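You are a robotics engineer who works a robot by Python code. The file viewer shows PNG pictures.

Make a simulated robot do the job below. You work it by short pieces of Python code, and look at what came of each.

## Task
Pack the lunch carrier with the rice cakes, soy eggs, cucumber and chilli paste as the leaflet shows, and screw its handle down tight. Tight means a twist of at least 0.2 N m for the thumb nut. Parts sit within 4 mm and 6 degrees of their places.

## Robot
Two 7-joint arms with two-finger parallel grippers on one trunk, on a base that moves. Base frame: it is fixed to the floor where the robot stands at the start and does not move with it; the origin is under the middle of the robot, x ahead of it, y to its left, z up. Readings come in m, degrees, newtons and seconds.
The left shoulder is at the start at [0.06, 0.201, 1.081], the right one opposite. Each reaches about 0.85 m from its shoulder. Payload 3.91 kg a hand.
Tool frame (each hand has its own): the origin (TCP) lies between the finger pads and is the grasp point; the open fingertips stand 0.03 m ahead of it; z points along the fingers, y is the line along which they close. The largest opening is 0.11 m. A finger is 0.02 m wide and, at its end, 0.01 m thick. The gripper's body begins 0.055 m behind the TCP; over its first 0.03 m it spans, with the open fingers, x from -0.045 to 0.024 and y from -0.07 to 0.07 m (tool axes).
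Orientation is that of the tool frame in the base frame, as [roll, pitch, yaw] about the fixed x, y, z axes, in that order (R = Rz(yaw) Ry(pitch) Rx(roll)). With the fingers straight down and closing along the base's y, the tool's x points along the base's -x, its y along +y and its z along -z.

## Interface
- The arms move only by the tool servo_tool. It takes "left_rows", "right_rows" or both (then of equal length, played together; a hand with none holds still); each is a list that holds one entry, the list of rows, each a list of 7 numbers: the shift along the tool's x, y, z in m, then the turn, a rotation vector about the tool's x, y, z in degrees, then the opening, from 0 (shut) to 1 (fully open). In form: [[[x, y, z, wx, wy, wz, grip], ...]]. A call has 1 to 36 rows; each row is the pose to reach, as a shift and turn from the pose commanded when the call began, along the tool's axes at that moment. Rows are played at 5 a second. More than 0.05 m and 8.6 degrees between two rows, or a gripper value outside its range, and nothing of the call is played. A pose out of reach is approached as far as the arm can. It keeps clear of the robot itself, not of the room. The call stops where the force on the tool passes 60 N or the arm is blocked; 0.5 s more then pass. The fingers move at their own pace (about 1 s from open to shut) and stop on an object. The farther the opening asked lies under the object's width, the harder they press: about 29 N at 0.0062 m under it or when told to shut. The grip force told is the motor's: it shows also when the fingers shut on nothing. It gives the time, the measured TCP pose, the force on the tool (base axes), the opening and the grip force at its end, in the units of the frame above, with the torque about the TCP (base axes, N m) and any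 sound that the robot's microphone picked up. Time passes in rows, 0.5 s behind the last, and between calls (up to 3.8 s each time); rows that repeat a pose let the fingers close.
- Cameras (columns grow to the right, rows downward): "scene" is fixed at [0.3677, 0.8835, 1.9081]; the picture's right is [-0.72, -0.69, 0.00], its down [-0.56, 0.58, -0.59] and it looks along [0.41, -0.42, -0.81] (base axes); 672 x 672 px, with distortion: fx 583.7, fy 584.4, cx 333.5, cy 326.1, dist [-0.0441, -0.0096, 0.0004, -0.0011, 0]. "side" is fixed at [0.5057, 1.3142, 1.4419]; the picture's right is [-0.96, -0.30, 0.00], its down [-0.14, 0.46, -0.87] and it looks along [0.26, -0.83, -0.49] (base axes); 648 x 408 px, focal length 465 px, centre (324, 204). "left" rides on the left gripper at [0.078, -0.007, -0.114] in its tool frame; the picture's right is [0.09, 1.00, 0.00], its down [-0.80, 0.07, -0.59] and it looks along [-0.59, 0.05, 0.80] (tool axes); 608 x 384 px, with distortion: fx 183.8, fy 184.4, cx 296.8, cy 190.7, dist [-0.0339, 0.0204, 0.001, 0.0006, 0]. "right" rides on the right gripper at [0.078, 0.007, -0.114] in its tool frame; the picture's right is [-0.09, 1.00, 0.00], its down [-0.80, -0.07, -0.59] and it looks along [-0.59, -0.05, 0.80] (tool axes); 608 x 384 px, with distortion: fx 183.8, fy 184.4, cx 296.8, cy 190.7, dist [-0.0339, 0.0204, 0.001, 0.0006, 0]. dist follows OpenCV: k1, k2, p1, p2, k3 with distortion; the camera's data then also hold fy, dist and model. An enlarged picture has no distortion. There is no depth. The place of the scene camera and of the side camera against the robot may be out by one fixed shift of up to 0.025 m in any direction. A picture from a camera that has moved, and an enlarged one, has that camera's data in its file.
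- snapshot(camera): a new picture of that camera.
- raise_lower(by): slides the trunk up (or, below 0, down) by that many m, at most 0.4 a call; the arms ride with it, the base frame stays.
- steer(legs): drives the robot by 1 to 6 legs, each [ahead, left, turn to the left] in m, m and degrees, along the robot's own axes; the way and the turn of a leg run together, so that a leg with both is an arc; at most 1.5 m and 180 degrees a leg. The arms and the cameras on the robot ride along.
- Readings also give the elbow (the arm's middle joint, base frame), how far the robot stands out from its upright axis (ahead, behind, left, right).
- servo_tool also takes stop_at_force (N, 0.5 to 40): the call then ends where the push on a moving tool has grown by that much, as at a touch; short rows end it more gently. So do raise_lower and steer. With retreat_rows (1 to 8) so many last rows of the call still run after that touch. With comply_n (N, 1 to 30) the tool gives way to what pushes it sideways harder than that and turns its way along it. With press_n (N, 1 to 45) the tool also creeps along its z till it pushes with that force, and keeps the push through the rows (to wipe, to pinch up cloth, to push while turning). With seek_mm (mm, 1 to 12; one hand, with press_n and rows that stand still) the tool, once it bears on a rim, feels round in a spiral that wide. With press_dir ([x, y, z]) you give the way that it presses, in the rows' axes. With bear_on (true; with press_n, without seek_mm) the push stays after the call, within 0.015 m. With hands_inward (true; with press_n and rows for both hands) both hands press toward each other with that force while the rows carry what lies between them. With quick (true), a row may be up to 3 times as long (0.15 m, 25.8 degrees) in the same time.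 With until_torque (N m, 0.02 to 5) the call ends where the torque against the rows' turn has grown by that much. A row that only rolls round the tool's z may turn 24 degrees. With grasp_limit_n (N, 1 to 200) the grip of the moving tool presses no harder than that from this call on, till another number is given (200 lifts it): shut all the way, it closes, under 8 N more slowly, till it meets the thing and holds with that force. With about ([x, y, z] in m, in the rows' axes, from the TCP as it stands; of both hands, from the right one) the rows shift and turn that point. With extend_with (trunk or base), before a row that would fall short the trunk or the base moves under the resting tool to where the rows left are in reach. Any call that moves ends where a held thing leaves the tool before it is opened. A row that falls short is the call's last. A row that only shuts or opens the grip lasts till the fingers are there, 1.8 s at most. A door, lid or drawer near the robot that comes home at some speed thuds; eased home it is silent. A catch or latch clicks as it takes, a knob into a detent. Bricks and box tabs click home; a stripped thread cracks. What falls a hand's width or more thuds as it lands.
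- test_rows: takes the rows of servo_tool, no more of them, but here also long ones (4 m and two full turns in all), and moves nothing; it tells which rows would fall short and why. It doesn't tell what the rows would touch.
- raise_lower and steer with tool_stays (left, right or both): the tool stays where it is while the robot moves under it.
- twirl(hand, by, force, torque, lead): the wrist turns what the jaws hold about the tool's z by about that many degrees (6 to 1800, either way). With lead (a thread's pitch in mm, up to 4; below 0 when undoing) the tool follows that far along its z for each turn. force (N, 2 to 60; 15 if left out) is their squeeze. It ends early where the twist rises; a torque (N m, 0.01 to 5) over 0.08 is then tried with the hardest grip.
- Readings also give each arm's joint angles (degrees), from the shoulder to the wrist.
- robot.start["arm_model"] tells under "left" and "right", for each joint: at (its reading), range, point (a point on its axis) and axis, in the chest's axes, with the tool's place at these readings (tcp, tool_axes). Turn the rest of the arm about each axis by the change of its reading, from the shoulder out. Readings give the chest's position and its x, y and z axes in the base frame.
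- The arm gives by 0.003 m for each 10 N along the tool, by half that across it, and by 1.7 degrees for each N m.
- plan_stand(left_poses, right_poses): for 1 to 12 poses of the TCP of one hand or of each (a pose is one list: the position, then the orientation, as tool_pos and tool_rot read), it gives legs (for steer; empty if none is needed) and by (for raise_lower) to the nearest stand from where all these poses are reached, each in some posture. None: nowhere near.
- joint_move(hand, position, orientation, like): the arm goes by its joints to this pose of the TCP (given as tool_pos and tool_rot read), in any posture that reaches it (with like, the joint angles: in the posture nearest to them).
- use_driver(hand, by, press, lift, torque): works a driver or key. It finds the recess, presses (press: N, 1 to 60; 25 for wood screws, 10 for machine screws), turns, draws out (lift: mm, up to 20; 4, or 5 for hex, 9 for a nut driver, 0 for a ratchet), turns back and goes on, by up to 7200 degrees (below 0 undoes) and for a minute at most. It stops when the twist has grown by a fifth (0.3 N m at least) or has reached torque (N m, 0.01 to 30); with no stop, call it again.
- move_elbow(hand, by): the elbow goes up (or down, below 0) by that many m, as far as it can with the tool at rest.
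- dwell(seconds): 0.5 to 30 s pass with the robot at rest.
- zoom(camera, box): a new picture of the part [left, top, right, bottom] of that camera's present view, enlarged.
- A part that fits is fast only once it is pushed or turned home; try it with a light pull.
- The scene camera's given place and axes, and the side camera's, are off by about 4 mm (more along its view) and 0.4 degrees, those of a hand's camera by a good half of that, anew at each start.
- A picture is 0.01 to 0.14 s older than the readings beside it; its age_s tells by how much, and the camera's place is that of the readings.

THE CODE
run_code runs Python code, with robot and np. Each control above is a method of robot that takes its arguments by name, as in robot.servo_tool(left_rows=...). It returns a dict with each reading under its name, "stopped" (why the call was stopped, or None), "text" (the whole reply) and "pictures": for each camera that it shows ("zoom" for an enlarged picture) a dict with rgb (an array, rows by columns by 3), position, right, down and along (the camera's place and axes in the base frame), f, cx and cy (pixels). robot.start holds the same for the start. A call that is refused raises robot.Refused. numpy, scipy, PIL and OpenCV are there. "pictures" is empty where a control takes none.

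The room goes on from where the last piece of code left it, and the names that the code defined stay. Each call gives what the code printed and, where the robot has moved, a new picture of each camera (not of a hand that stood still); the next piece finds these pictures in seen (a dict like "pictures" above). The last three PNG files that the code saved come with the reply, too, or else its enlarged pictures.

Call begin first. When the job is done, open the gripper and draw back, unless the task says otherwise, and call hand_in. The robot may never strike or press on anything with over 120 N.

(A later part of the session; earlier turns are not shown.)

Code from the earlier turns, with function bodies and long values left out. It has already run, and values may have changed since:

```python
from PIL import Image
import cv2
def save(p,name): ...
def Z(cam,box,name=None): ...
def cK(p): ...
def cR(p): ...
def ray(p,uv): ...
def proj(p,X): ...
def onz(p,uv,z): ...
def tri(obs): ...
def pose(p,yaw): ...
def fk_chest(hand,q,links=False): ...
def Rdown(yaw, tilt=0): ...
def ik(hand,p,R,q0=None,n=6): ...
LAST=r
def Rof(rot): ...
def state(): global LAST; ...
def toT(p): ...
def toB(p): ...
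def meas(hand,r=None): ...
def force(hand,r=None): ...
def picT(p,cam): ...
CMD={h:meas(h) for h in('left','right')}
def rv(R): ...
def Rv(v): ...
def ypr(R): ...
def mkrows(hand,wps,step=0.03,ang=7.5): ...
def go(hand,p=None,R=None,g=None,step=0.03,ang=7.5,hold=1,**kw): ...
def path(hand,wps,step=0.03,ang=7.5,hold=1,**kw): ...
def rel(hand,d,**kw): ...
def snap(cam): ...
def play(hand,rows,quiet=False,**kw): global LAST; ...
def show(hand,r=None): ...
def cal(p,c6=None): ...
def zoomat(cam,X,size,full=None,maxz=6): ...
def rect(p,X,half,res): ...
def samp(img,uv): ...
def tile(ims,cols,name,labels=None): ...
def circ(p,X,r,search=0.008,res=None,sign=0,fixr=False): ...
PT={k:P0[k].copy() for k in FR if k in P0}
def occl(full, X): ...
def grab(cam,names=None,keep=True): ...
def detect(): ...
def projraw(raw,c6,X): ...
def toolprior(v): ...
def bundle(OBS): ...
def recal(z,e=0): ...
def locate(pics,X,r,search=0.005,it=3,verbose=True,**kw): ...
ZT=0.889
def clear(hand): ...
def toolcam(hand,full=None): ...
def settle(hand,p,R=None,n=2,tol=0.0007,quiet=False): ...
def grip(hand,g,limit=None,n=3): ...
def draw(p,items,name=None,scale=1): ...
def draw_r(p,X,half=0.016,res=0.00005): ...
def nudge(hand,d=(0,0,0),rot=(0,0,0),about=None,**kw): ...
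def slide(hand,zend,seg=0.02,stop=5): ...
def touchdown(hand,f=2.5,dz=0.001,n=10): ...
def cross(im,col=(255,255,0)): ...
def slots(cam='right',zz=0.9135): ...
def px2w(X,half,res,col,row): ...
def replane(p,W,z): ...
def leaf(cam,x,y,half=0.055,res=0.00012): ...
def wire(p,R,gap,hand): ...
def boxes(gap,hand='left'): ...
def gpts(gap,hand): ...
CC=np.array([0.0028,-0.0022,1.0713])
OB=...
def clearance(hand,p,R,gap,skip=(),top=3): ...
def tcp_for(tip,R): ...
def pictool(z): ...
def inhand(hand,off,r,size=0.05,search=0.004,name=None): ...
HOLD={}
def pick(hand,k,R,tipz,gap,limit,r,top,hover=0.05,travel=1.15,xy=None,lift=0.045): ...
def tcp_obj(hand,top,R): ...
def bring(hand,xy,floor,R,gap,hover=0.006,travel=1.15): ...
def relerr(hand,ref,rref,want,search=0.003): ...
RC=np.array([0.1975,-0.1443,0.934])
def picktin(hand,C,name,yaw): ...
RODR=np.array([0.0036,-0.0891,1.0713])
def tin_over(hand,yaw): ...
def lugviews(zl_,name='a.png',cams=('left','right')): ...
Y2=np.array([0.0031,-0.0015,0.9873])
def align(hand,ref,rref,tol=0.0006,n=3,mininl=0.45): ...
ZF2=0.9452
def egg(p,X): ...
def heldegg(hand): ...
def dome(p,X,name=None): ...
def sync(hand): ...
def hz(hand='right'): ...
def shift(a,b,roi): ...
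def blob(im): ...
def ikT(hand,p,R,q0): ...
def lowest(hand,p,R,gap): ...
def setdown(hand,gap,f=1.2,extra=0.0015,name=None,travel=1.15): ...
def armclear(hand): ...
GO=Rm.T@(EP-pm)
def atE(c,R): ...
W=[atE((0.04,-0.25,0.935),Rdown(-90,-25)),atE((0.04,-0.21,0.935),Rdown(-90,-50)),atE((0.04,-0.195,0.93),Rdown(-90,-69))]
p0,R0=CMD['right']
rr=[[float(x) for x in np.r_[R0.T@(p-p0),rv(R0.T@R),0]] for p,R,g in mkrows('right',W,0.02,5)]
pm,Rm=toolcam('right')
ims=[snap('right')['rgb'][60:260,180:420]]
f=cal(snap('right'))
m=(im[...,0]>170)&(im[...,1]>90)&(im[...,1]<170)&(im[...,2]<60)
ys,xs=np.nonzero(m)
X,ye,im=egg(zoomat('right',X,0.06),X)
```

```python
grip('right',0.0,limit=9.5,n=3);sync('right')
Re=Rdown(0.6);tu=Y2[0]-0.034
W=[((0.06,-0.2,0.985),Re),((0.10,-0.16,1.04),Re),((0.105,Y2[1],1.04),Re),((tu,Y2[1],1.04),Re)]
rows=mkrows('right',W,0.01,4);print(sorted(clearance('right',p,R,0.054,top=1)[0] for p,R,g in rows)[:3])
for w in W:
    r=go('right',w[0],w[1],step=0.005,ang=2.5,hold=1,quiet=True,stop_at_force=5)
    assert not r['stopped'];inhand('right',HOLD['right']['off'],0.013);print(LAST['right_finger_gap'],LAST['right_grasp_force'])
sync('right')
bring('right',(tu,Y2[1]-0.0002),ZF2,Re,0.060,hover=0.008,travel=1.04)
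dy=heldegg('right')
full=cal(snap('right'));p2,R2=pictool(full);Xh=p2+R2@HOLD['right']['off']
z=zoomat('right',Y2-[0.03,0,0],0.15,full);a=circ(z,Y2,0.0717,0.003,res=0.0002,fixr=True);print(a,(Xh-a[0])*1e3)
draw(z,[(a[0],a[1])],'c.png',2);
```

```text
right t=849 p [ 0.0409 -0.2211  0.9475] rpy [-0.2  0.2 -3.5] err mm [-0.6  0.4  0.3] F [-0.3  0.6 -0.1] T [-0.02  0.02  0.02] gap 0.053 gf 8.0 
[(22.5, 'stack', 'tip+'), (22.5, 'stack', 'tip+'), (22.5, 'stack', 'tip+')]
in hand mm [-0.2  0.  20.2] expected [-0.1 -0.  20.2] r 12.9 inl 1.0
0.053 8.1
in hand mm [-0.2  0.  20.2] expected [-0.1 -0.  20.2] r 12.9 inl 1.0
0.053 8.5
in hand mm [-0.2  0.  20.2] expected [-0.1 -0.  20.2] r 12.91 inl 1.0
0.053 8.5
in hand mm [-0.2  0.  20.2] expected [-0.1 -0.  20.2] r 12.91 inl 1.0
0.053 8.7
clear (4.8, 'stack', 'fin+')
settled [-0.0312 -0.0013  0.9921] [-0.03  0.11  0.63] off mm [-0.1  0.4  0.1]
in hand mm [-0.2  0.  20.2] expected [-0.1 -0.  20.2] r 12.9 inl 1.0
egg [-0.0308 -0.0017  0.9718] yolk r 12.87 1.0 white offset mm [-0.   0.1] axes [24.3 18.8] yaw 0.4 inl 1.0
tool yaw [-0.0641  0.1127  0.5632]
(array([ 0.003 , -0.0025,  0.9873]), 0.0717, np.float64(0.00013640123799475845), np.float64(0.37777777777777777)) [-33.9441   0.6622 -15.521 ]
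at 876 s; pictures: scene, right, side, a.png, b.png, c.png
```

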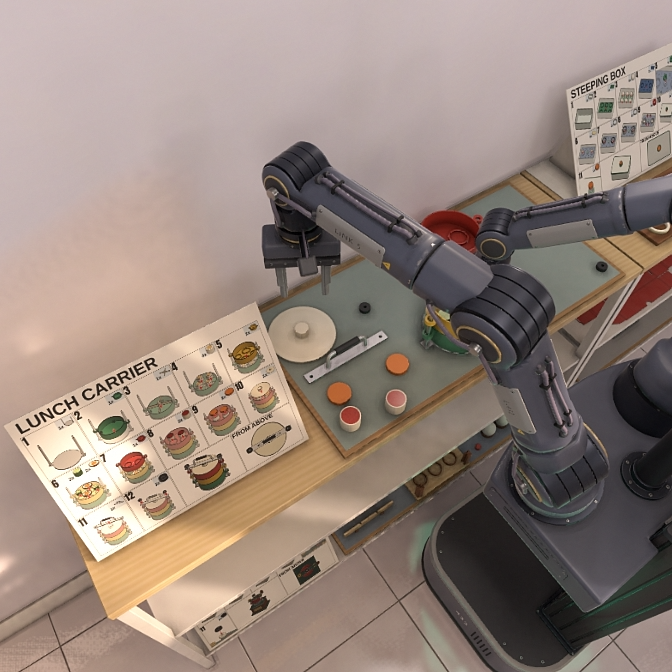

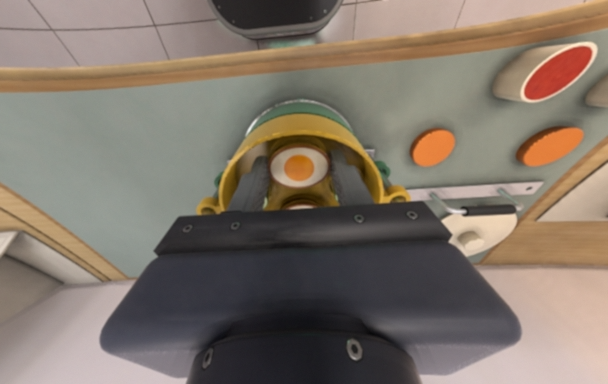

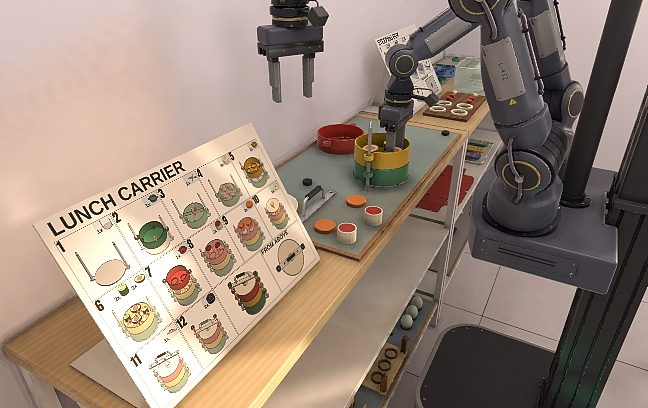

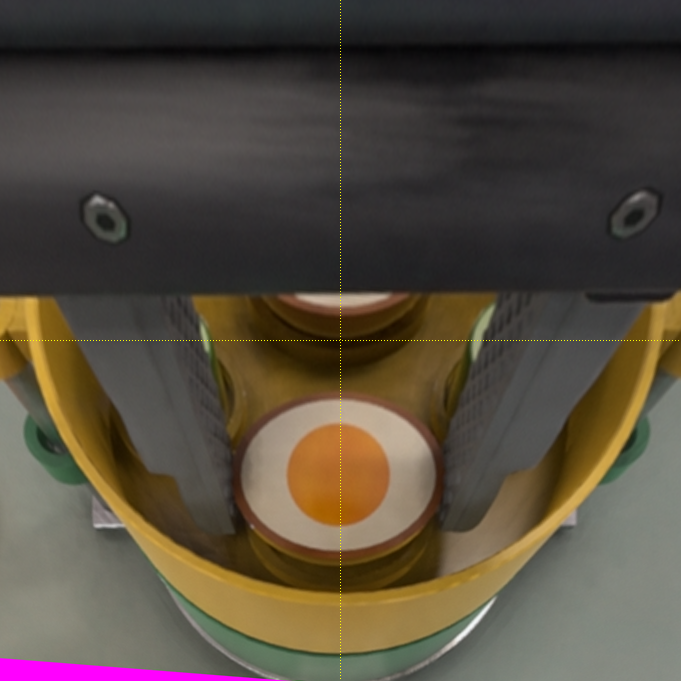

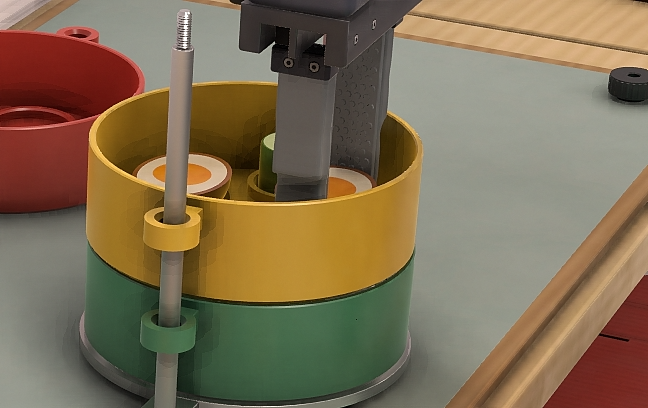

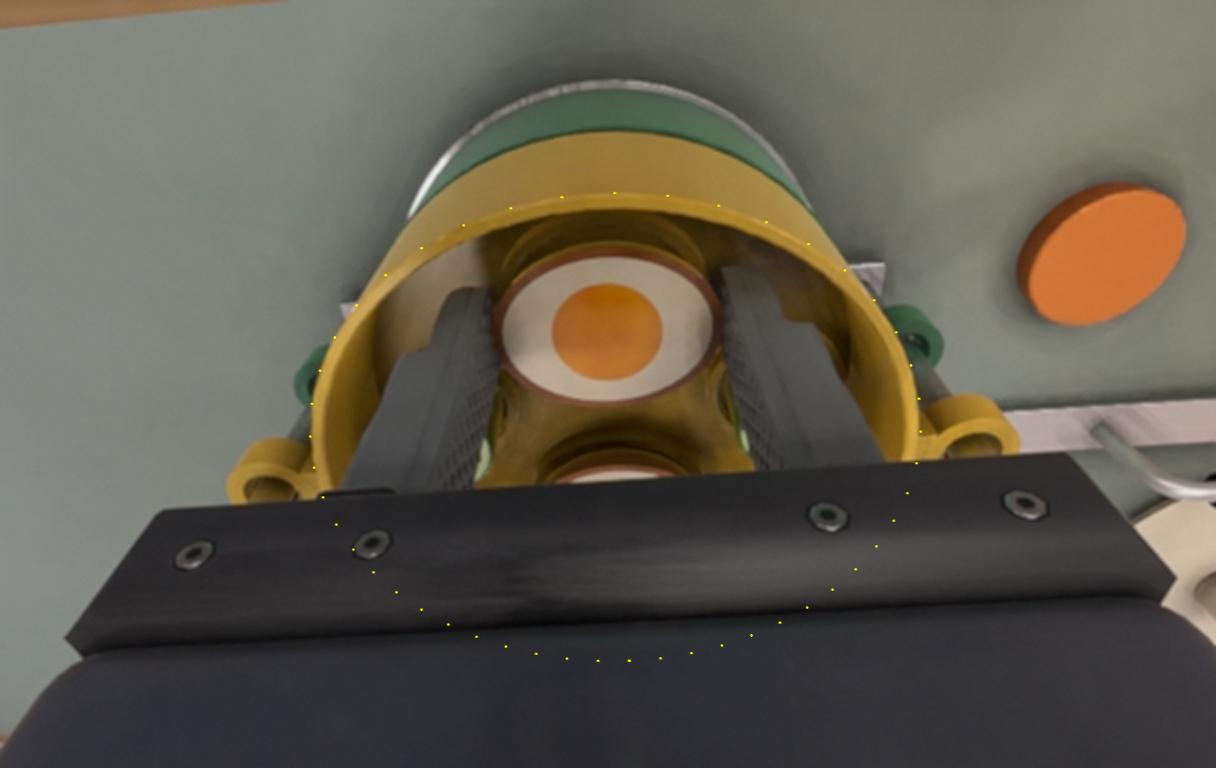

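```python
nudge('right',(0,-0.0004,0),quiet=True)
setdown('right',0.060,name='c.png')
go('right',(0.05,-0.01,1.15),Rdown(0,-10),hold=3)
z=zoomat('right',(Y2[0],Y2[1],0.965),0.15)
Image.fromarray(cross(rect(z,(Y2[0],Y2[1],0.965),0.085,0.0002))).save('a.png')
rim=circ(z,Y2,0.0717,0.003,res=0.0002);print(rim)
for s in(1,-1):
    c=circ(z,(Y2[0],Y2[1]+s*0.047,0.9692),0.0139,0.004);print('cuc',np.round((c[0]-rim[0])[:2]*1e3,1))
    X,ye,im=egg(z,np.array([Y2[0]+s*0.034,Y2[1],0.964]));print('egg',np.round((X-rim[0])[:2]*1e3,1))
    print('  3d',locate([z,zoomat('side',X,0.05)],X,0.013,search=0.003,verbose=False))
save(zoomat('side',Y2,0.12),'b.png')
```

```text
dz 1.9 F 0.5;  dz 1.3 F -0.2;  dz 1.3 F 1.2;
right t=882 p [-0.0318 -0.0016  0.9859] rpy [-0.   0.1  0.7] err mm [0.1 0.3 1.6] F [ 0.1 -0.7  0.8] T [ 0.    0.03 -0.02] gap 0.053 gf 7.9 
right t=883 p [-0.0309 -0.0013  0.9839] rpy [-0.   0.1  0.7] err mm [ 1.   0.6 -0.4] F [-0.6  0.2  0.2] T [-0.   -0.04 -0.03] gap 0.0603 gf 0.1 
right t=885 p [-0.0326 -0.0012  1.0257] rpy [-0.   0.1  0.7] err mm [-0.8  0.7  1.4] F [-0.3  0.5  0. ] T [-0.    0.02 -0.04] gap 0.0603 gf 0.0 
placed off mm [0.9 0.3] r 13.02 inl 1.0
right t=892 p [ 0.048  -0.0112  1.1483] rpy [-0.   9.9 -0.1] err mm [-2.  -1.2 -1.7] F [ 0.4 -0.2  0.4] T [-0.01 -0.01  0.02] gap 0.0603 gf 0.1 
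(array([ 0.0036, -0.0021,  0.9873]), np.float64(0.07176061353518234), np.float64(7.879523701431805e-05), np.float64(0.9555555555555556))
cuc [-0.7 47.8]
egg [ 0.0373 -0.0024  0.964 ] yolk r 12.85 1.0 white offset mm [-0.  0.] axes [24.5 19. ] yaw -0.2 inl 1.0
egg [33.7 -0.3]
  3d [ 0.037  -0.0025  0.9647]
cuc [ -0.4 -47.4]
egg [-0.0309 -0.0011  0.964 ] yolk r 12.91 1.0 white offset mm [ 0. -0.] axes [24.5 19. ] yaw 0.2 inl 1.0
egg [-34.5   1. ]
  3d [-0.0311 -0.0012  0.9646]
at 892 s; pictures: scene, right, side, c.png, a.png, b.png
```

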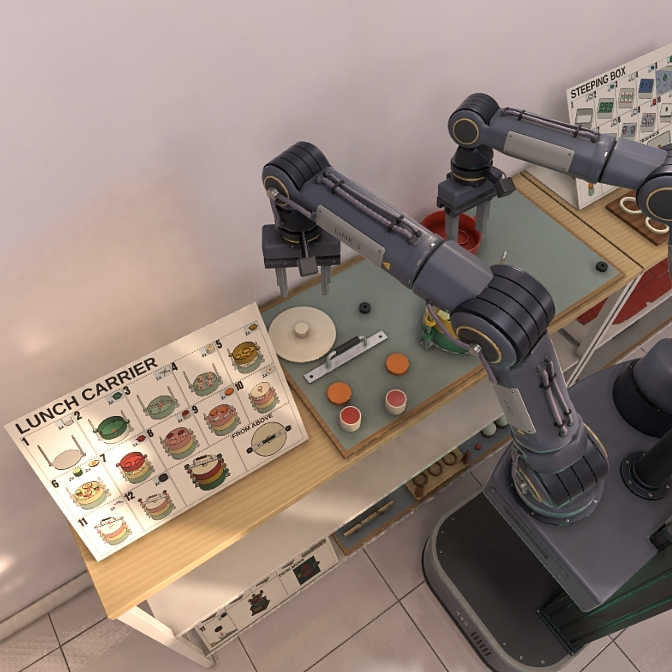

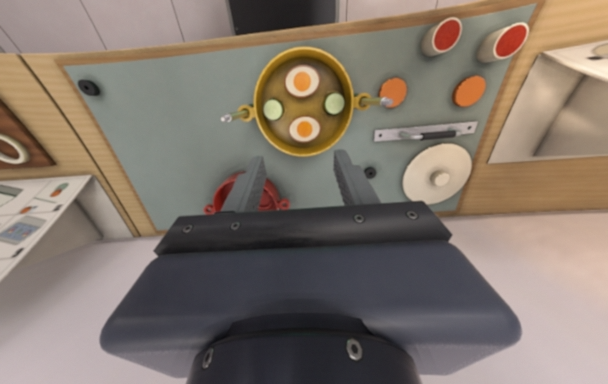

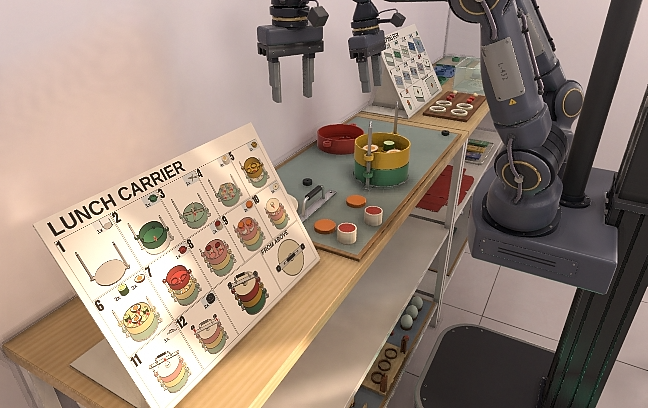

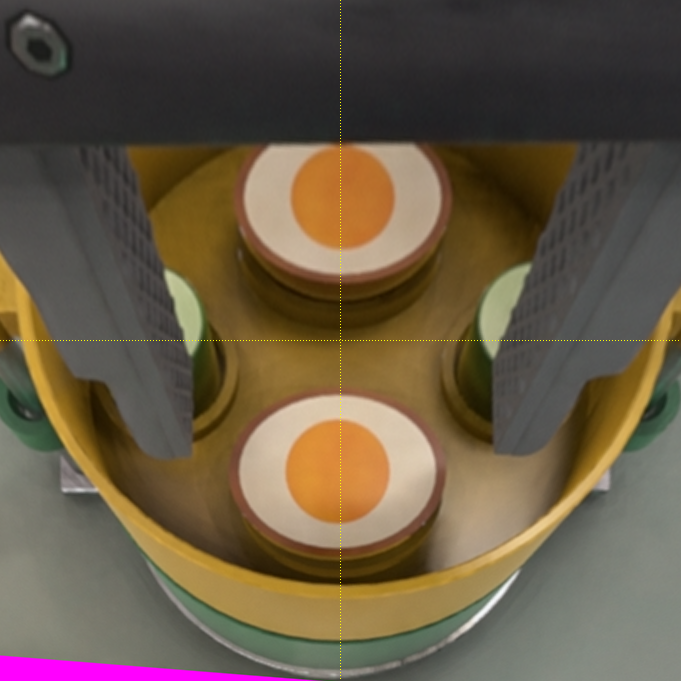

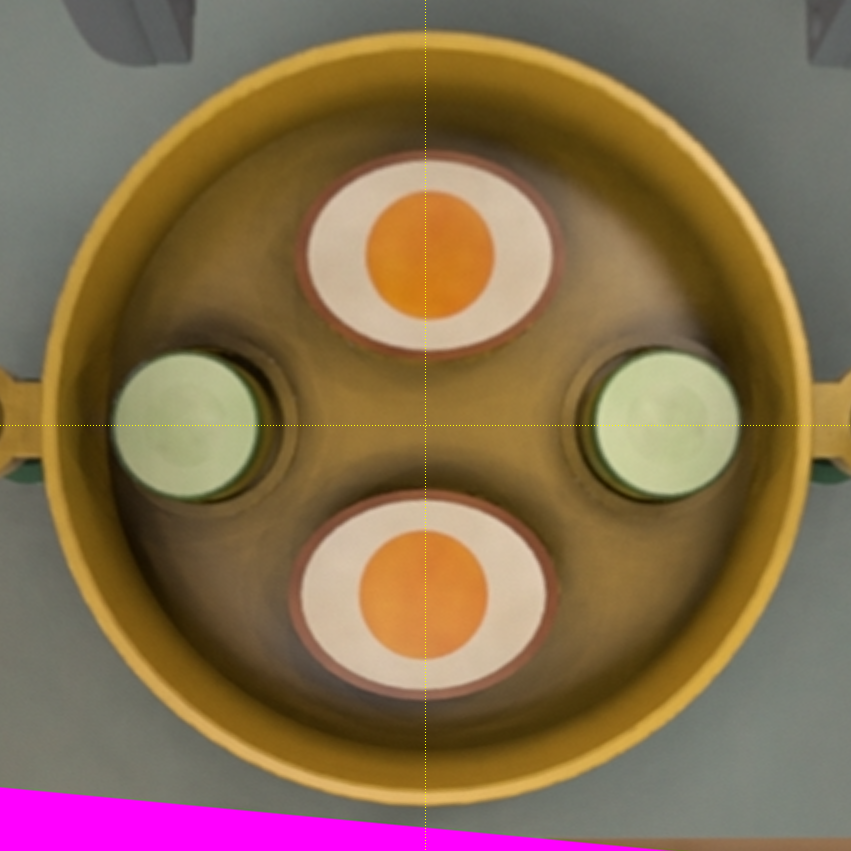

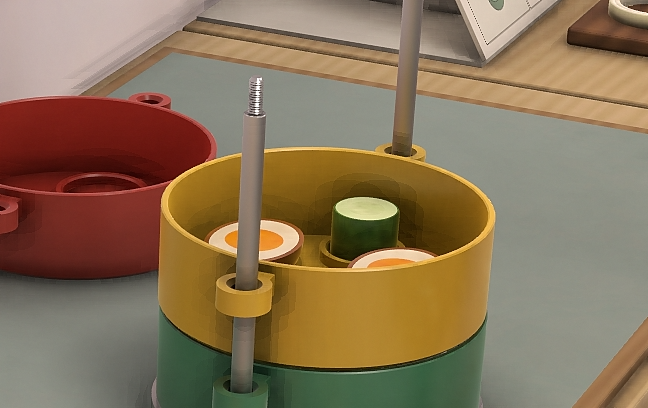

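```python
print(OB)
print(state())
```

```text
{'rodL': (np.float64(0.0024), np.float64(0.0846), 0, 0.0045, 1.0715), 'rodR': (np.float64(0.0033), np.float64(-0.0894), 0, 0.0045, 1.0715), 'stack': (np.float64(0.0031), np.float64(-0.0015), 0.069, 0.072, 0.9875), 'red': (0.1975, -0.1443, 0.069, 0.072, 0.934), 'redL': (0.198, -0.0573, 0, 0.0115, 0.931), 'redR': (0.198, -0.2313, 0, 0.0115, 0.931), 'lid': (0.17, 0.284, 0, 0.072, 0.897), 'knob': (0.17, 0.284, 0, 0.015, 0.92), 'cap1': (np.float64(0.006335769992265552), np.float64(0.3015079213737568), 0, 0.024, np.float64(0.8989561746213642)), 'cap2': (np.float64(-0.00407747428857261), np.float64(0.16482103248012664), 0, 0.024, np.float64(0.8988660077825397)), 'cup1': (np.float64(-0.05514179688615812), np.float64(0.3168572887893564), 0, 0.02, np.float64(0.9185102497023877)), 'cup2': (np.float64(-0.07460650745446445), np.float64(0.22338894525002775), 0, 0.02, np.float64(0.9185599365603893)), 'nut2': (np.float64(-0.06099050011457633), np.float64(-0.3923082104705798), 0, 0.013, np.float64(0.9008239750521408)), 'grip0': (0.072, np.float64(0.19), 0, 0.008, 0.935), 'grip1': (0.072, np.float64(0.2), 0, 0.008, 0.935), 'grip2': (0.072, np.float64(0.21000000000000002), 0, 0.008, 0.935), 'grip3': (0.072, np.float64(0.22000000000000003), 0, 0.008, 0.935), 'grip4': (0.072, np.float64(0.23000000000000004), 0, 0.008, 0.935), 'grip5': (0.072, np.float64(0.24000000000000005), 0, 0.008, 0.935), 'grip6': (0.072, np.float64(0.25000000000000006), 0, 0.008, 0.935), 'grip7': (0.072, np.float64(0.26000000000000006), 0, 0.008, 0.935), 'grip8': (0.072, np.float64(0.2700000000000001), 0, 0.008, 0.935), 'cu1': (np.float64(0.0033), np.float64(-0.0485), 0, 0.015, 0.969), 'cu2': (np.float64(0.0029), np.float64(0.0455), 0, 0.015, 0.969), 'e1': (np.float64(0.0371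), np.float64(-0.0013), 0, 0.021, 0.964), 'grip9': (0.072, np.float64(0.2800000000000001), 0, 0.008, 0.935), 'nut1': (np.float64(0.15033491286703862), np.float64(0.13532630512523297), 0, 0.013, 0.901), 'bar': (0.072, 0.152, 0, 0.016, 0.8935)}
{'stopped': None, 'text': 'time_s: 892.6\nleft_tool_pos: [0.8368, 0.5027, 1.2097]\nleft_tool_rot: [180.0, 0.0, 138.1]\nleft_force: [-0.2, -0.1, 0.0]\nleft_mean force: [-0.1, -0.33, 0.19]\nleft_torque: [-0.01, 0.02, 0.03]\nleft_finger_gap: 0.054\nleft_grasp_force: 0.1\nleft_joint angles: [-6.3, 21.4, -22.2, 58.5, -11.6, 96.3, -46.2]\nleft_elbow: [0.5237, 0.4803, 1.3811]\nright_tool_pos: [0.7547, 0.1687, 1.1485]\nright_tool_rot: [-180.0, -9.9, 168.1]\nright_force: [0.9, -0.1, 0.2]\nright_mean force: [0.2, 0.0, 0.08]\nright_torque: [-0.02, 0.04, 0.02]\nright_finger_gap: 0.0603\nright_grasp_force: 0.0\nright_joint angles: [-49.9, 48.4, -31.1, 56.5, 9.2, 97.6, 26.2]\nright_elbow: [0.4829, 0.0853, 1.3558]\ntrunk travel left (down, up): [-0.526, 0.064]\nrobot x, y, heading: [0.2827, 0.2219, -11.7]\nstands out: [0.562, 0.287, 0.444, 0.298]\nchest position: [0.2871, 0.2266, 1.0811]\nchest axes: [[0.9792, -0.203, -0.002], [0.203, 0.9792, -0.0011], [0.0022, 0.0006, 1.0]]', 'time_s': 892.6, 'left_tool_pos': [0.8368, 0.5027, 1.2097], 'left_tool_rot': [180.0, 0.0, 138.1], 'left_force': [-0.2, -0.1, 0.0], 'left_mean force': [-0.1, -0.33, 0.19], 'left_torque': [-0.01, 0.02, 0.03], 'left_finger_gap': 0.054, 'left_grasp_force': 0.1, 'left_joint angles': [-6.3, 21.4, -22.2, 58.5, -11.6, 96.3, -46.2], 'left_elbow': [0.5237, 0.4803, 1.3811], 'right_tool_pos': [0.7547, 0.1687, 1.1485], 'right_tool_rot': [-180.0, -9.9, 168.1], 'right_force': [0.9, -0.1, 0.2], 'right_mean force': [0.2, 0.0, 0.08], 'right_torque': [-0.02, 0.04, 0.02], 'right_finger_gap': 0.0603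, 'right_grasp_force': 0.0, 'right_joint angles': [-49.9, 48.4, -31.1, 56.5, 9.2, 97.6, 26.2], 'right_elbow': [0.4829, 0.0853, 1.3558], 'trunk travel left (down, up)': [-0.526, 0.064], 'robot x, y, heading': [0.2827, 0.2219, -11.7], 'stands out': [0.562, 0.287, 0.444, 0.298], 'chest position': [0.2871, 0.2266, 1.0811], 'chest axes': [[0.9792, -0.203, -0.002], [0.203, 0.9792, -0.0011], [0.0022, 0.0006, 1.0]], 'pictures': {}}
at 893 s; pictures: scene, side
```

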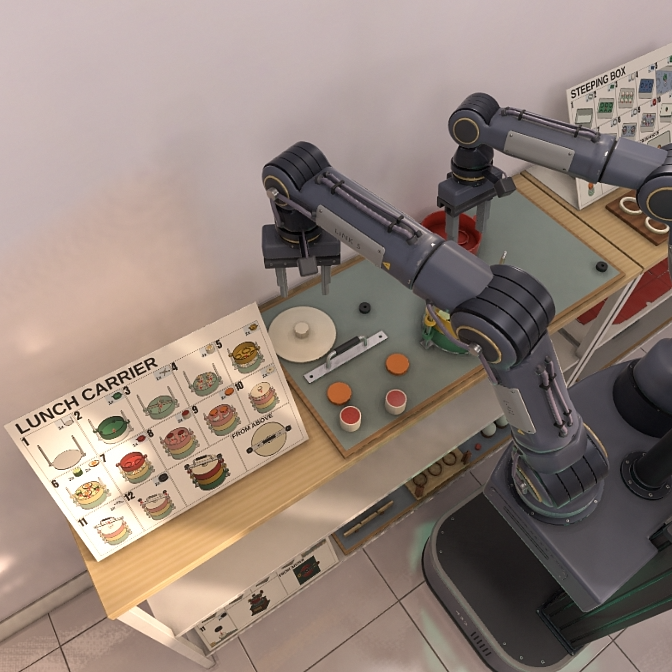

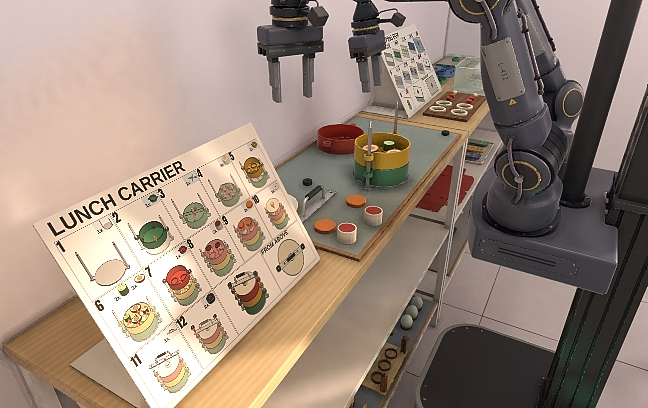

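```python
r=robot.zoom(camera='scene',box=[60,400,200,540]);save(r['pictures']['zoom'],'a.png')
r=robot.zoom(camera='scene',box=[170,360,310,500]);save(r['pictures']['zoom'],'b.png')
z=zoomat('right',(RC[0],RC[1],0.935),0.22);Image.fromarray(cross(rect(z,(RC[0],RC[1],0.935),0.11,0.0003))).save('c.png')
print(RC,clear('right'),clear('left'))
```

```text
[ 0.1975 -0.1443  0.934 ] (array([-0.1995, -0.1472,  1.3583]), array([ 0.0813, -0.0114,  1.3518]), array([ 0.0463, -0.0111,  1.1498])) (array([-0.2404,  0.2461,  1.3812]), array([0.0576, 0.3319, 1.4157]), array([0.0577, 0.3321, 1.2107]))
at 893 s; pictures: a.png, b.png, c.png
```

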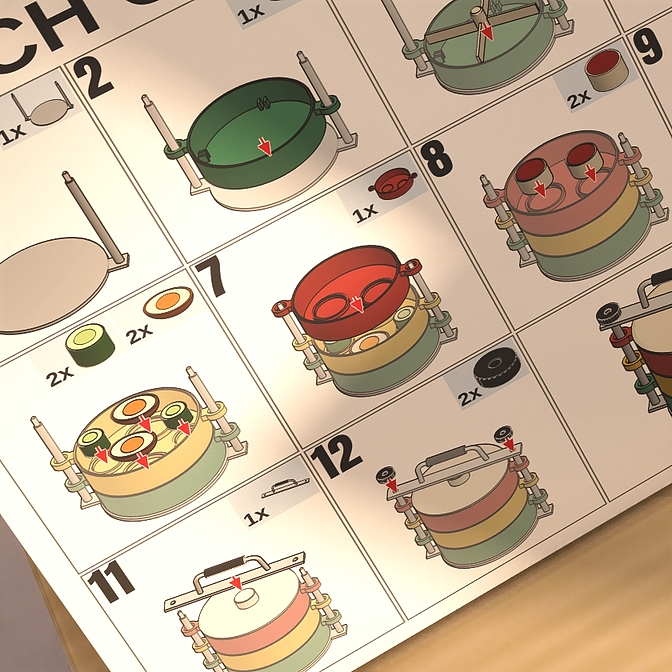

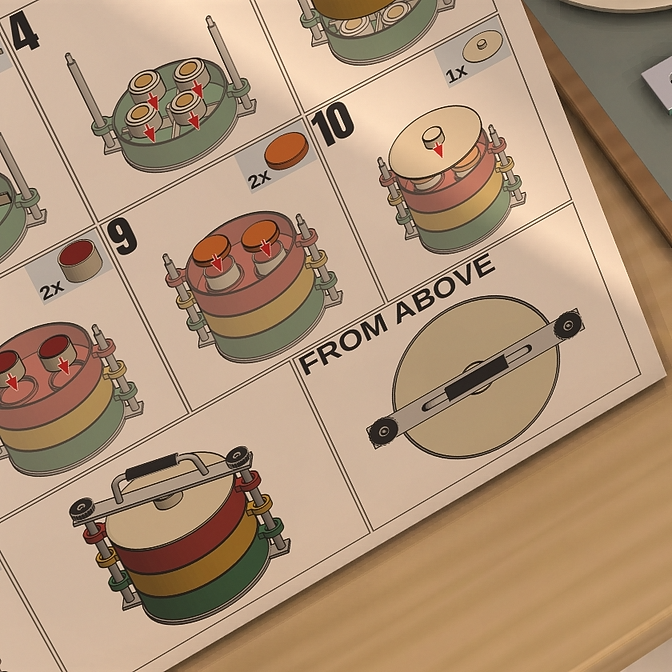

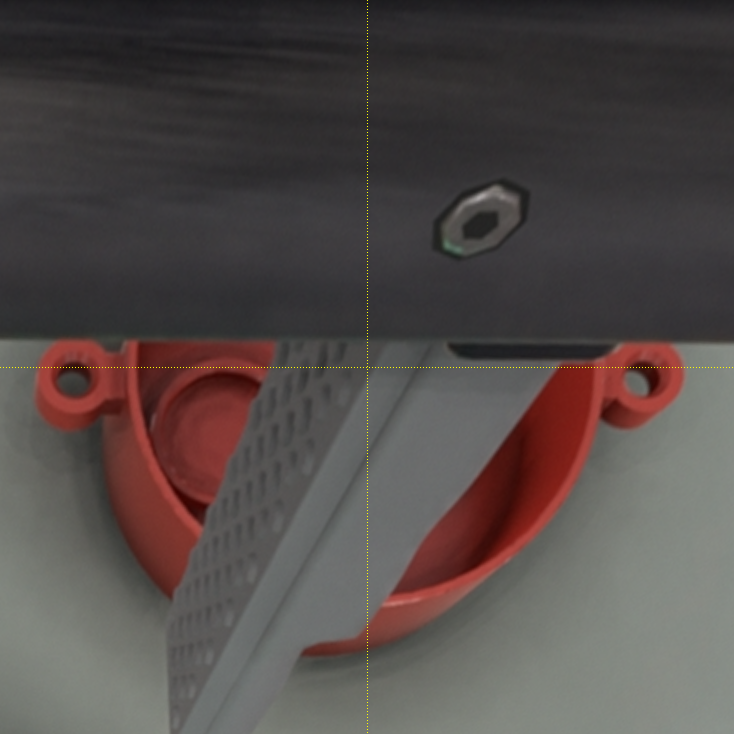

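```python
LAST=state() if False else LAST
sync('right')
R=Rdown(90.2);p=np.array([0.1978-0.0705,-0.1443,0.940])
print([clearance('right',p+[0,0,h],R,0.024,skip=('red',),top=2) for h in (0,0.03,0.06,0.1)])
# move at the safe height first, clear of the rods
r_=path('right',[((0.06,-0.03,1.15),None,0.024/0.11),((p[0],p[1],1.15),R)],step=0.03,hold=2)
print(clear('right'))
picktin('right',np.array([0.1978,-0.1443,0.935]),'red',90.2)
```

```text
[[(66.5, 'stack', 'rail'), (72.0, 'rodR', 'rail')], [(72.0, 'rodR', 'rail'), (76.0, 'stack', 'rail')], [(72.0, 'rodR', 'rail'), (88.6, 'redL', 'tip-')], [(75.8, 'rodR', 'rail'), (98.2, 'stack', 'tip+')]]
right t=896 p [ 0.1273 -0.1428  1.1531] rpy [-0.1  0.3 90.3] err mm [-0.   1.5  3.1] F [ 1.1  0.4 -0.1] T [-0.03 -0.05  0.02] gap 0.0241 gf 0.0 
(array([-0.171 , -0.2378,  1.3605]), array([ 0.1258, -0.1415,  1.359 ]), array([ 0.1261, -0.1426,  1.154 ]))
clear [(66.5, 'stack', 'rail'), (72.0, 'rodR', 'rail'), (76.2, 'redL', 'fin-')]
settled [ 0.128  -0.1438  0.9756] [ 0.07 -0.4  90.28] off mm [0.7 0.5 0.6]
settled [ 0.1273 -0.1443  0.9401] [-0.24  0.04 90.31] off mm [0.  0.  0.1]
right t=904 p [ 0.126  -0.1437  0.9406] rpy [-0.1  0.1 90.2] err mm [0.8 1.8 2.7] F [ 0.7  0.7 -0.1] T [-0.11  0.05  0.01] gap 0.004 gf 29.3 
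in hand mm [ 86.9 -70.7   8.9] expected [ 88.8 -71.1   8.9] r 7.38 inl 0.83
right t=906 p [ 0.1272 -0.1436  0.9691] rpy [ 0.2  0.1 90.3] err mm [1.9 1.8 1.2] F [-0.1 -0.5 -2.6] T [-0.03  0.13  0.  ] gap 0.004 gf 28.3 
in hand mm [ 86.8 -70.7   8.9] expected [ 86.9 -70.7   8.9] r 7.37 inl 0.81
at 906 s; pictures: scene, right, side, a.png
```

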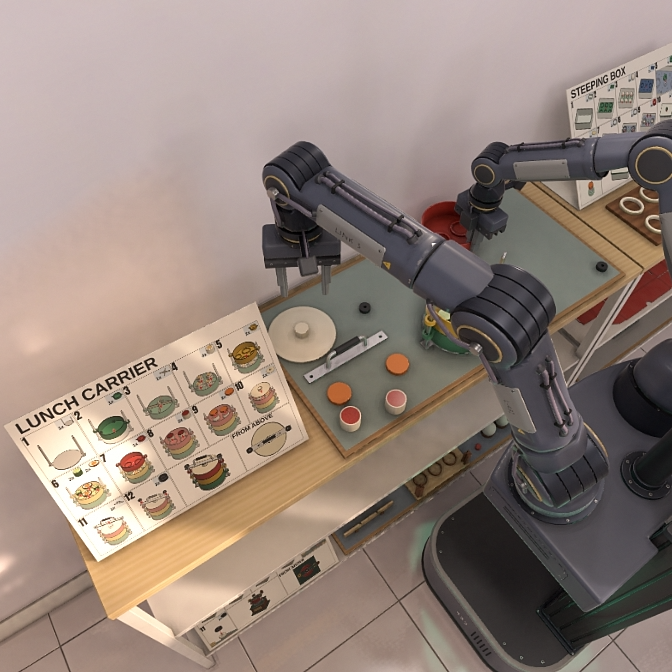

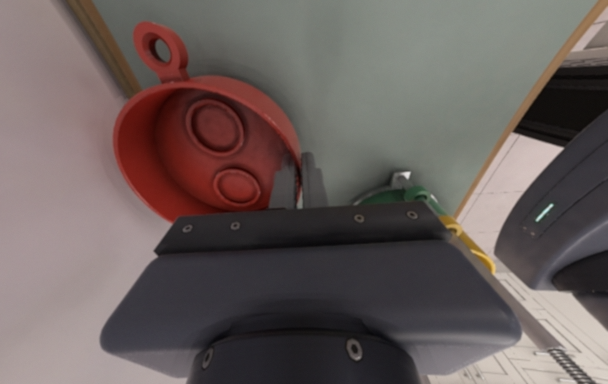

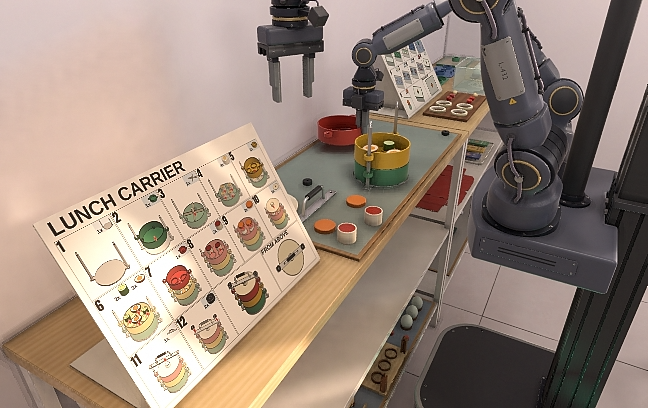

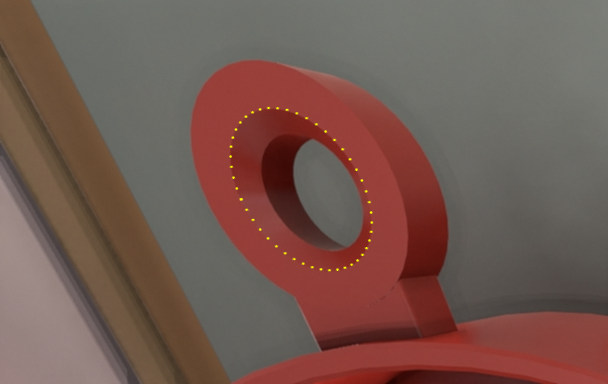

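```python
hand='right';R=Rdown(90.35);o=HOLD[hand]['off']
p=np.array([RODR[0],RODR[1],1.0715])-R@o;cur=CMD[hand][0];print(p)
r_=path(hand,[((cur[0],cur[1],1.145),None)],step=0.012,quiet=True,hold=2);assert not r_['stopped']
r_=path(hand,[((p[0],p[1],1.145),R)],step=0.012,hold=3);assert not r_['stopped']
o=inhand(hand,o,0.0075,size=0.03,search=0.003,name='a.png');HOLD[hand]['off']=o
sync('left')
r_=path('left',[((0.02,0.26,1.17),Rdown(0)),((0.02,0.23,1.11),Rdown(0))],step=0.02,hold=2)
print(clear('right'),clear('left'))
```

```text
[-0.0677 -0.0027  1.0804]
right t=914 p [-0.0682 -0.0008  1.1483] rpy [ 0.2  0.1 90.3] err mm [-0.5  1.9  3.3] F [ 0.1  0.3 -1.8] T [-0.02  0.14  0.01] gap 0.004 gf 28.8 
in hand mm [ 86.8 -70.7   8.9] expected [ 86.8 -70.7   8.9] r 7.36 inl 0.98
left t=916 p [0.0231 0.228  1.11  ] rpy [0.3 0.1 0.2] err mm [ 3.1 -2.   0. ] F [ 0.1  0.  -0.1] T [ 0.03 -0.01  0.03] gap 0.054 gf 0.1 
(array([-0.2723, -0.2306,  1.407 ]), array([-0.0673, -0.0018,  1.3529]), array([-0.0673, -0.0018,  1.1479])) (array([-0.2792,  0.2288,  1.3995]), array([0.0217, 0.2268, 1.3169]), array([0.0214, 0.2275, 1.1119]))
at 917 s; pictures: scene, right, left, side, a.png
```

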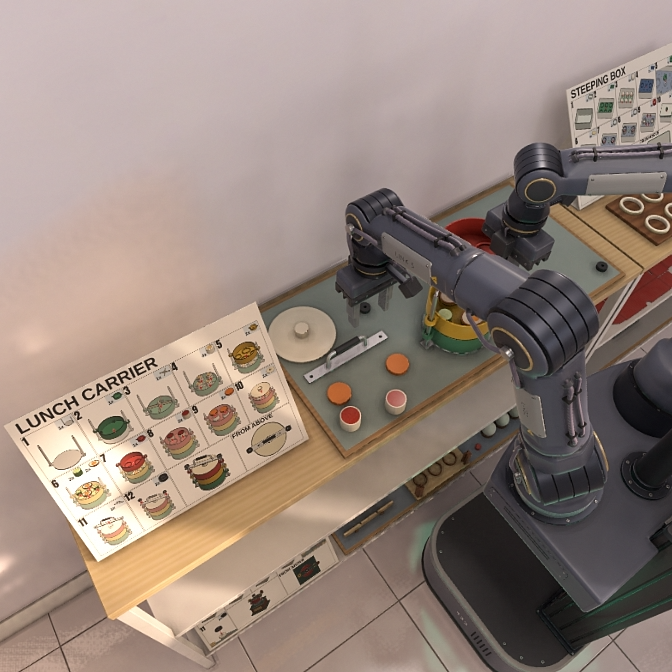

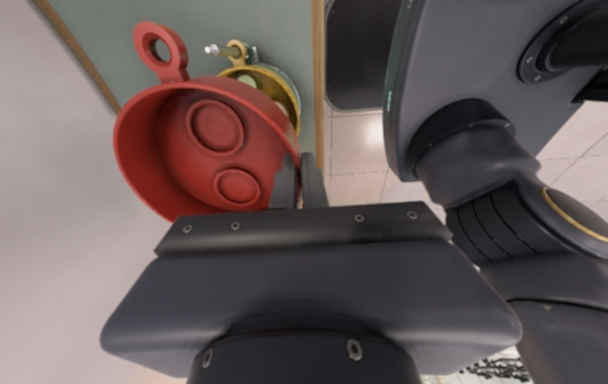

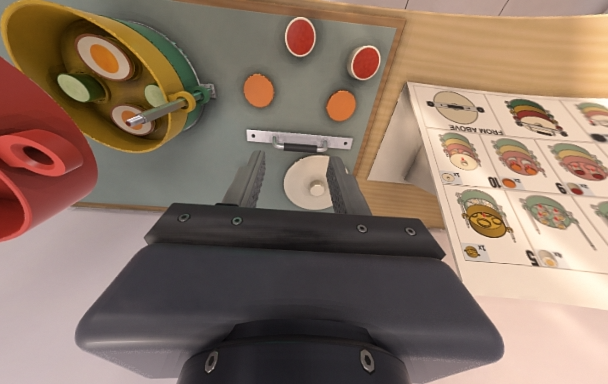

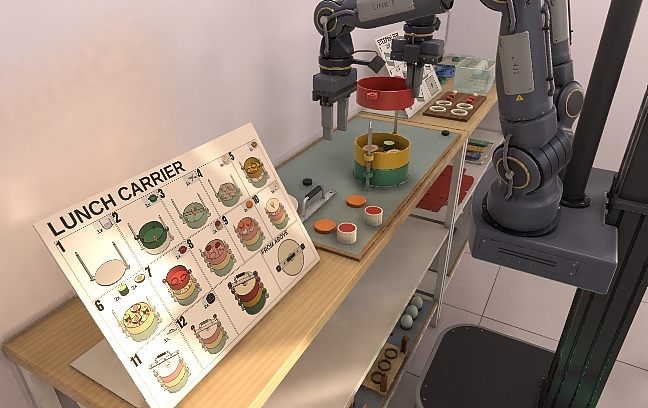

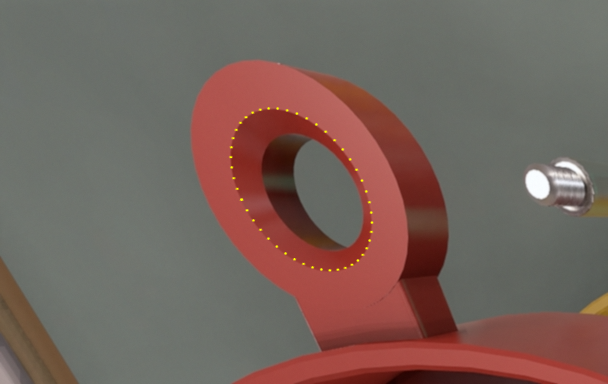

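```python
r_=go(hand,(p[0],p[1],p[2]+0.018),step=0.008,stop_at_force=4,hold=2,quiet=True);assert not r_['stopped']
settle(hand,p+[0,0,0.018],R,n=2)
o=inhand(hand,o,0.0075,size=0.03,search=0.003)
r_=rel(hand,(0,0,p[2]-toolcam(hand)[0][2]),step=0.003,stop_at_force=3,hold=3)
x=lugviews(1.0715)
```

```text
settled [-0.0679 -0.003   1.0987] [ 0.03  0.09 90.32] off mm [-0.2 -0.3  0.3]
in hand mm [ 86.8 -70.7   8.9] expected [ 86.8 -70.7   8.9] r 7.37 inl 0.96
right t=922 p [-0.069  -0.003   1.0794] rpy [ 0.1  0.1 90.3] err mm [0.1 1.9 1.1] F [ 0.3  0.4 -1.7] T [ 0.03  0.17 -0.03] gap 0.004 gf 28.9 
left lug [-0.0008  0.0865  1.0715] [0.0074 0.     0.8889] tip [0.0021 0.0852 1.0715] [0.002 0.    1.   ] tip-lug mm [ 2.83 -1.32  0.  ] parallax [ 0.35 -0.88]
right lug [ 0.0052 -0.0892  1.0715] [0.0074 0.     0.9667] tip [ 0.0051 -0.0892  1.0715] [0.002 0.    1.   ] tip-lug mm [-0.12  0.09  0.  ] parallax [ 0.61 -0.07]
move mm [0.51 0.21] turn -1.12 tips over lugs mm 1.75
at 922 s; pictures: scene, right, side, a.png
```

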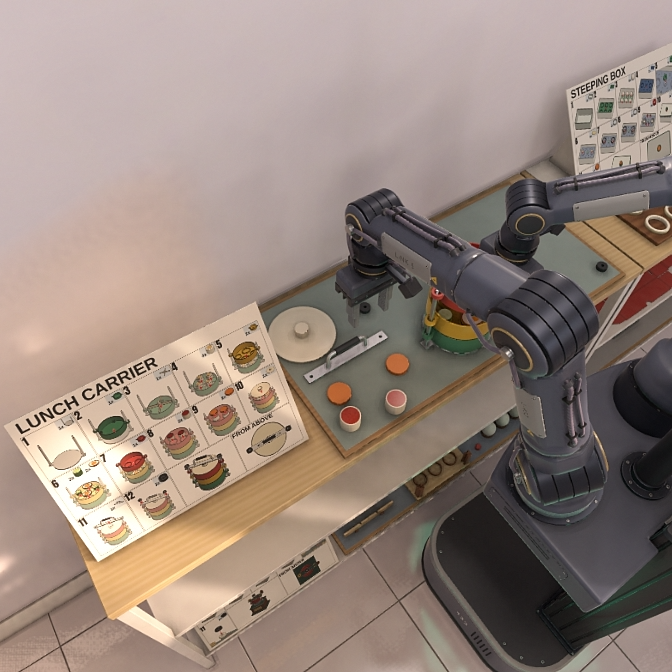

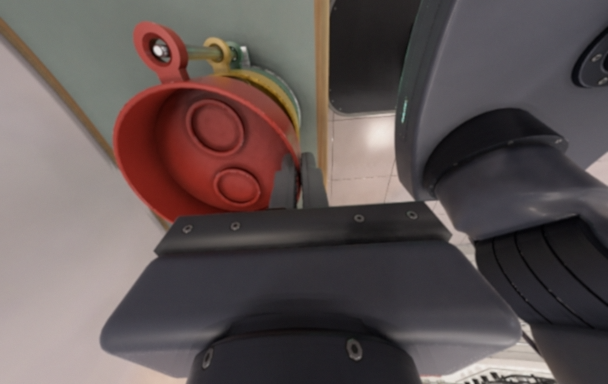

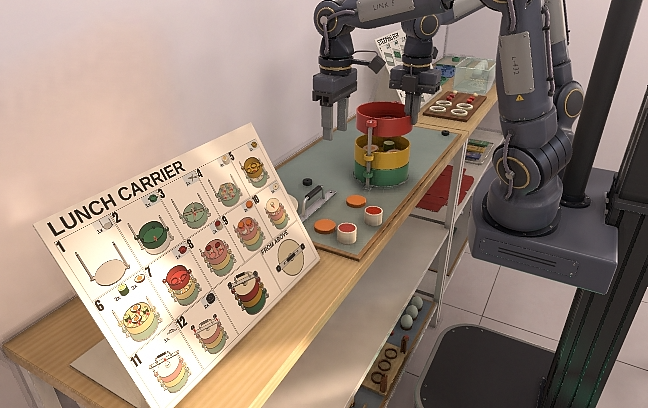

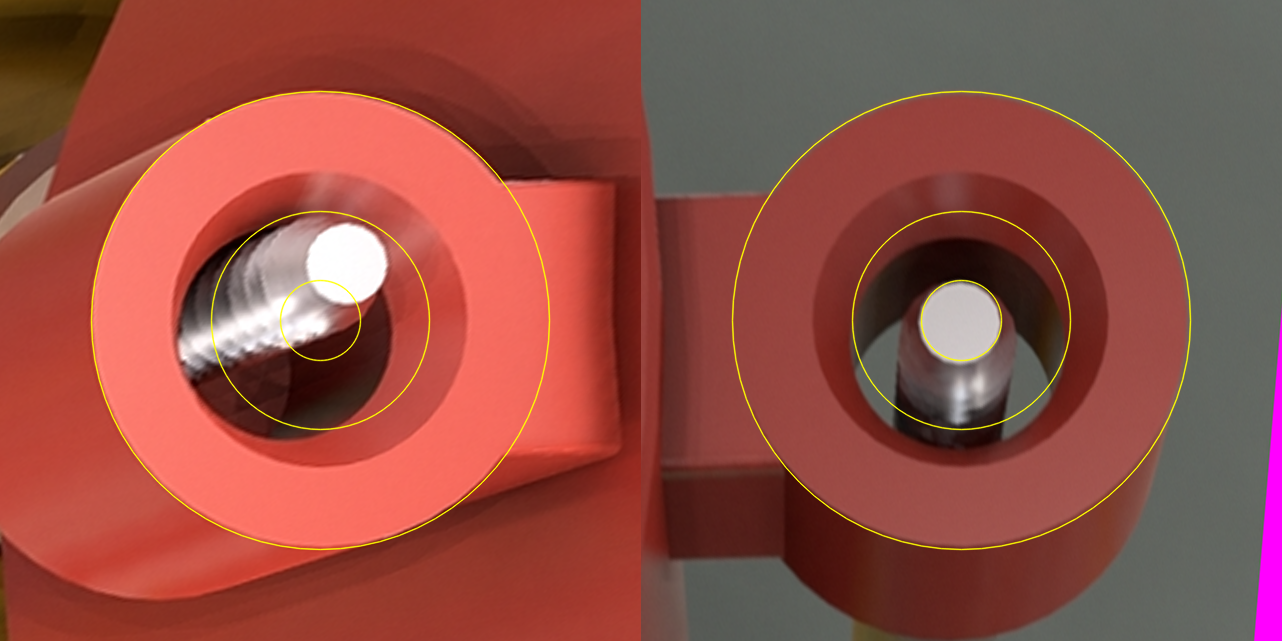

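```python
nudge(hand,(x[0],x[1],0),rot=(0,0,np.degrees(x[2])),about=np.r_[CC[:2],1.07],hold=4)
x=lugviews(1.0715-0.001)
```

```text
right t=923 p [-0.0676 -0.0011  1.0788] rpy [-0.4  0.1 89.3] err mm [0.9 2.1 0.5] F [ 0.4  0.2 -2.3] T [0.01 0.13 0.  ] gap 0.004 gf 29.1 
left lug [0.0008 0.0862 1.0705] [0.0074 0.     0.8889] tip [0.0024 0.0843 1.0705] [0.002 0.    1.   ] tip-lug mm [ 1.66 -1.94  0.  ] parallax [ 0.36 -0.87]
right lug [ 0.0023 -0.0891  1.0705] [0.0073 0.     1.    ] tip [ 0.0043 -0.0892  1.0705] [0.002 0.    1.   ] tip-lug mm [ 2.   -0.04  0.  ] parallax [ 0.61 -0.08]
move mm [0.66 0.15] turn -0.09 tips over lugs mm 2.4
at 923 s; pictures: scene, side, a.png
```

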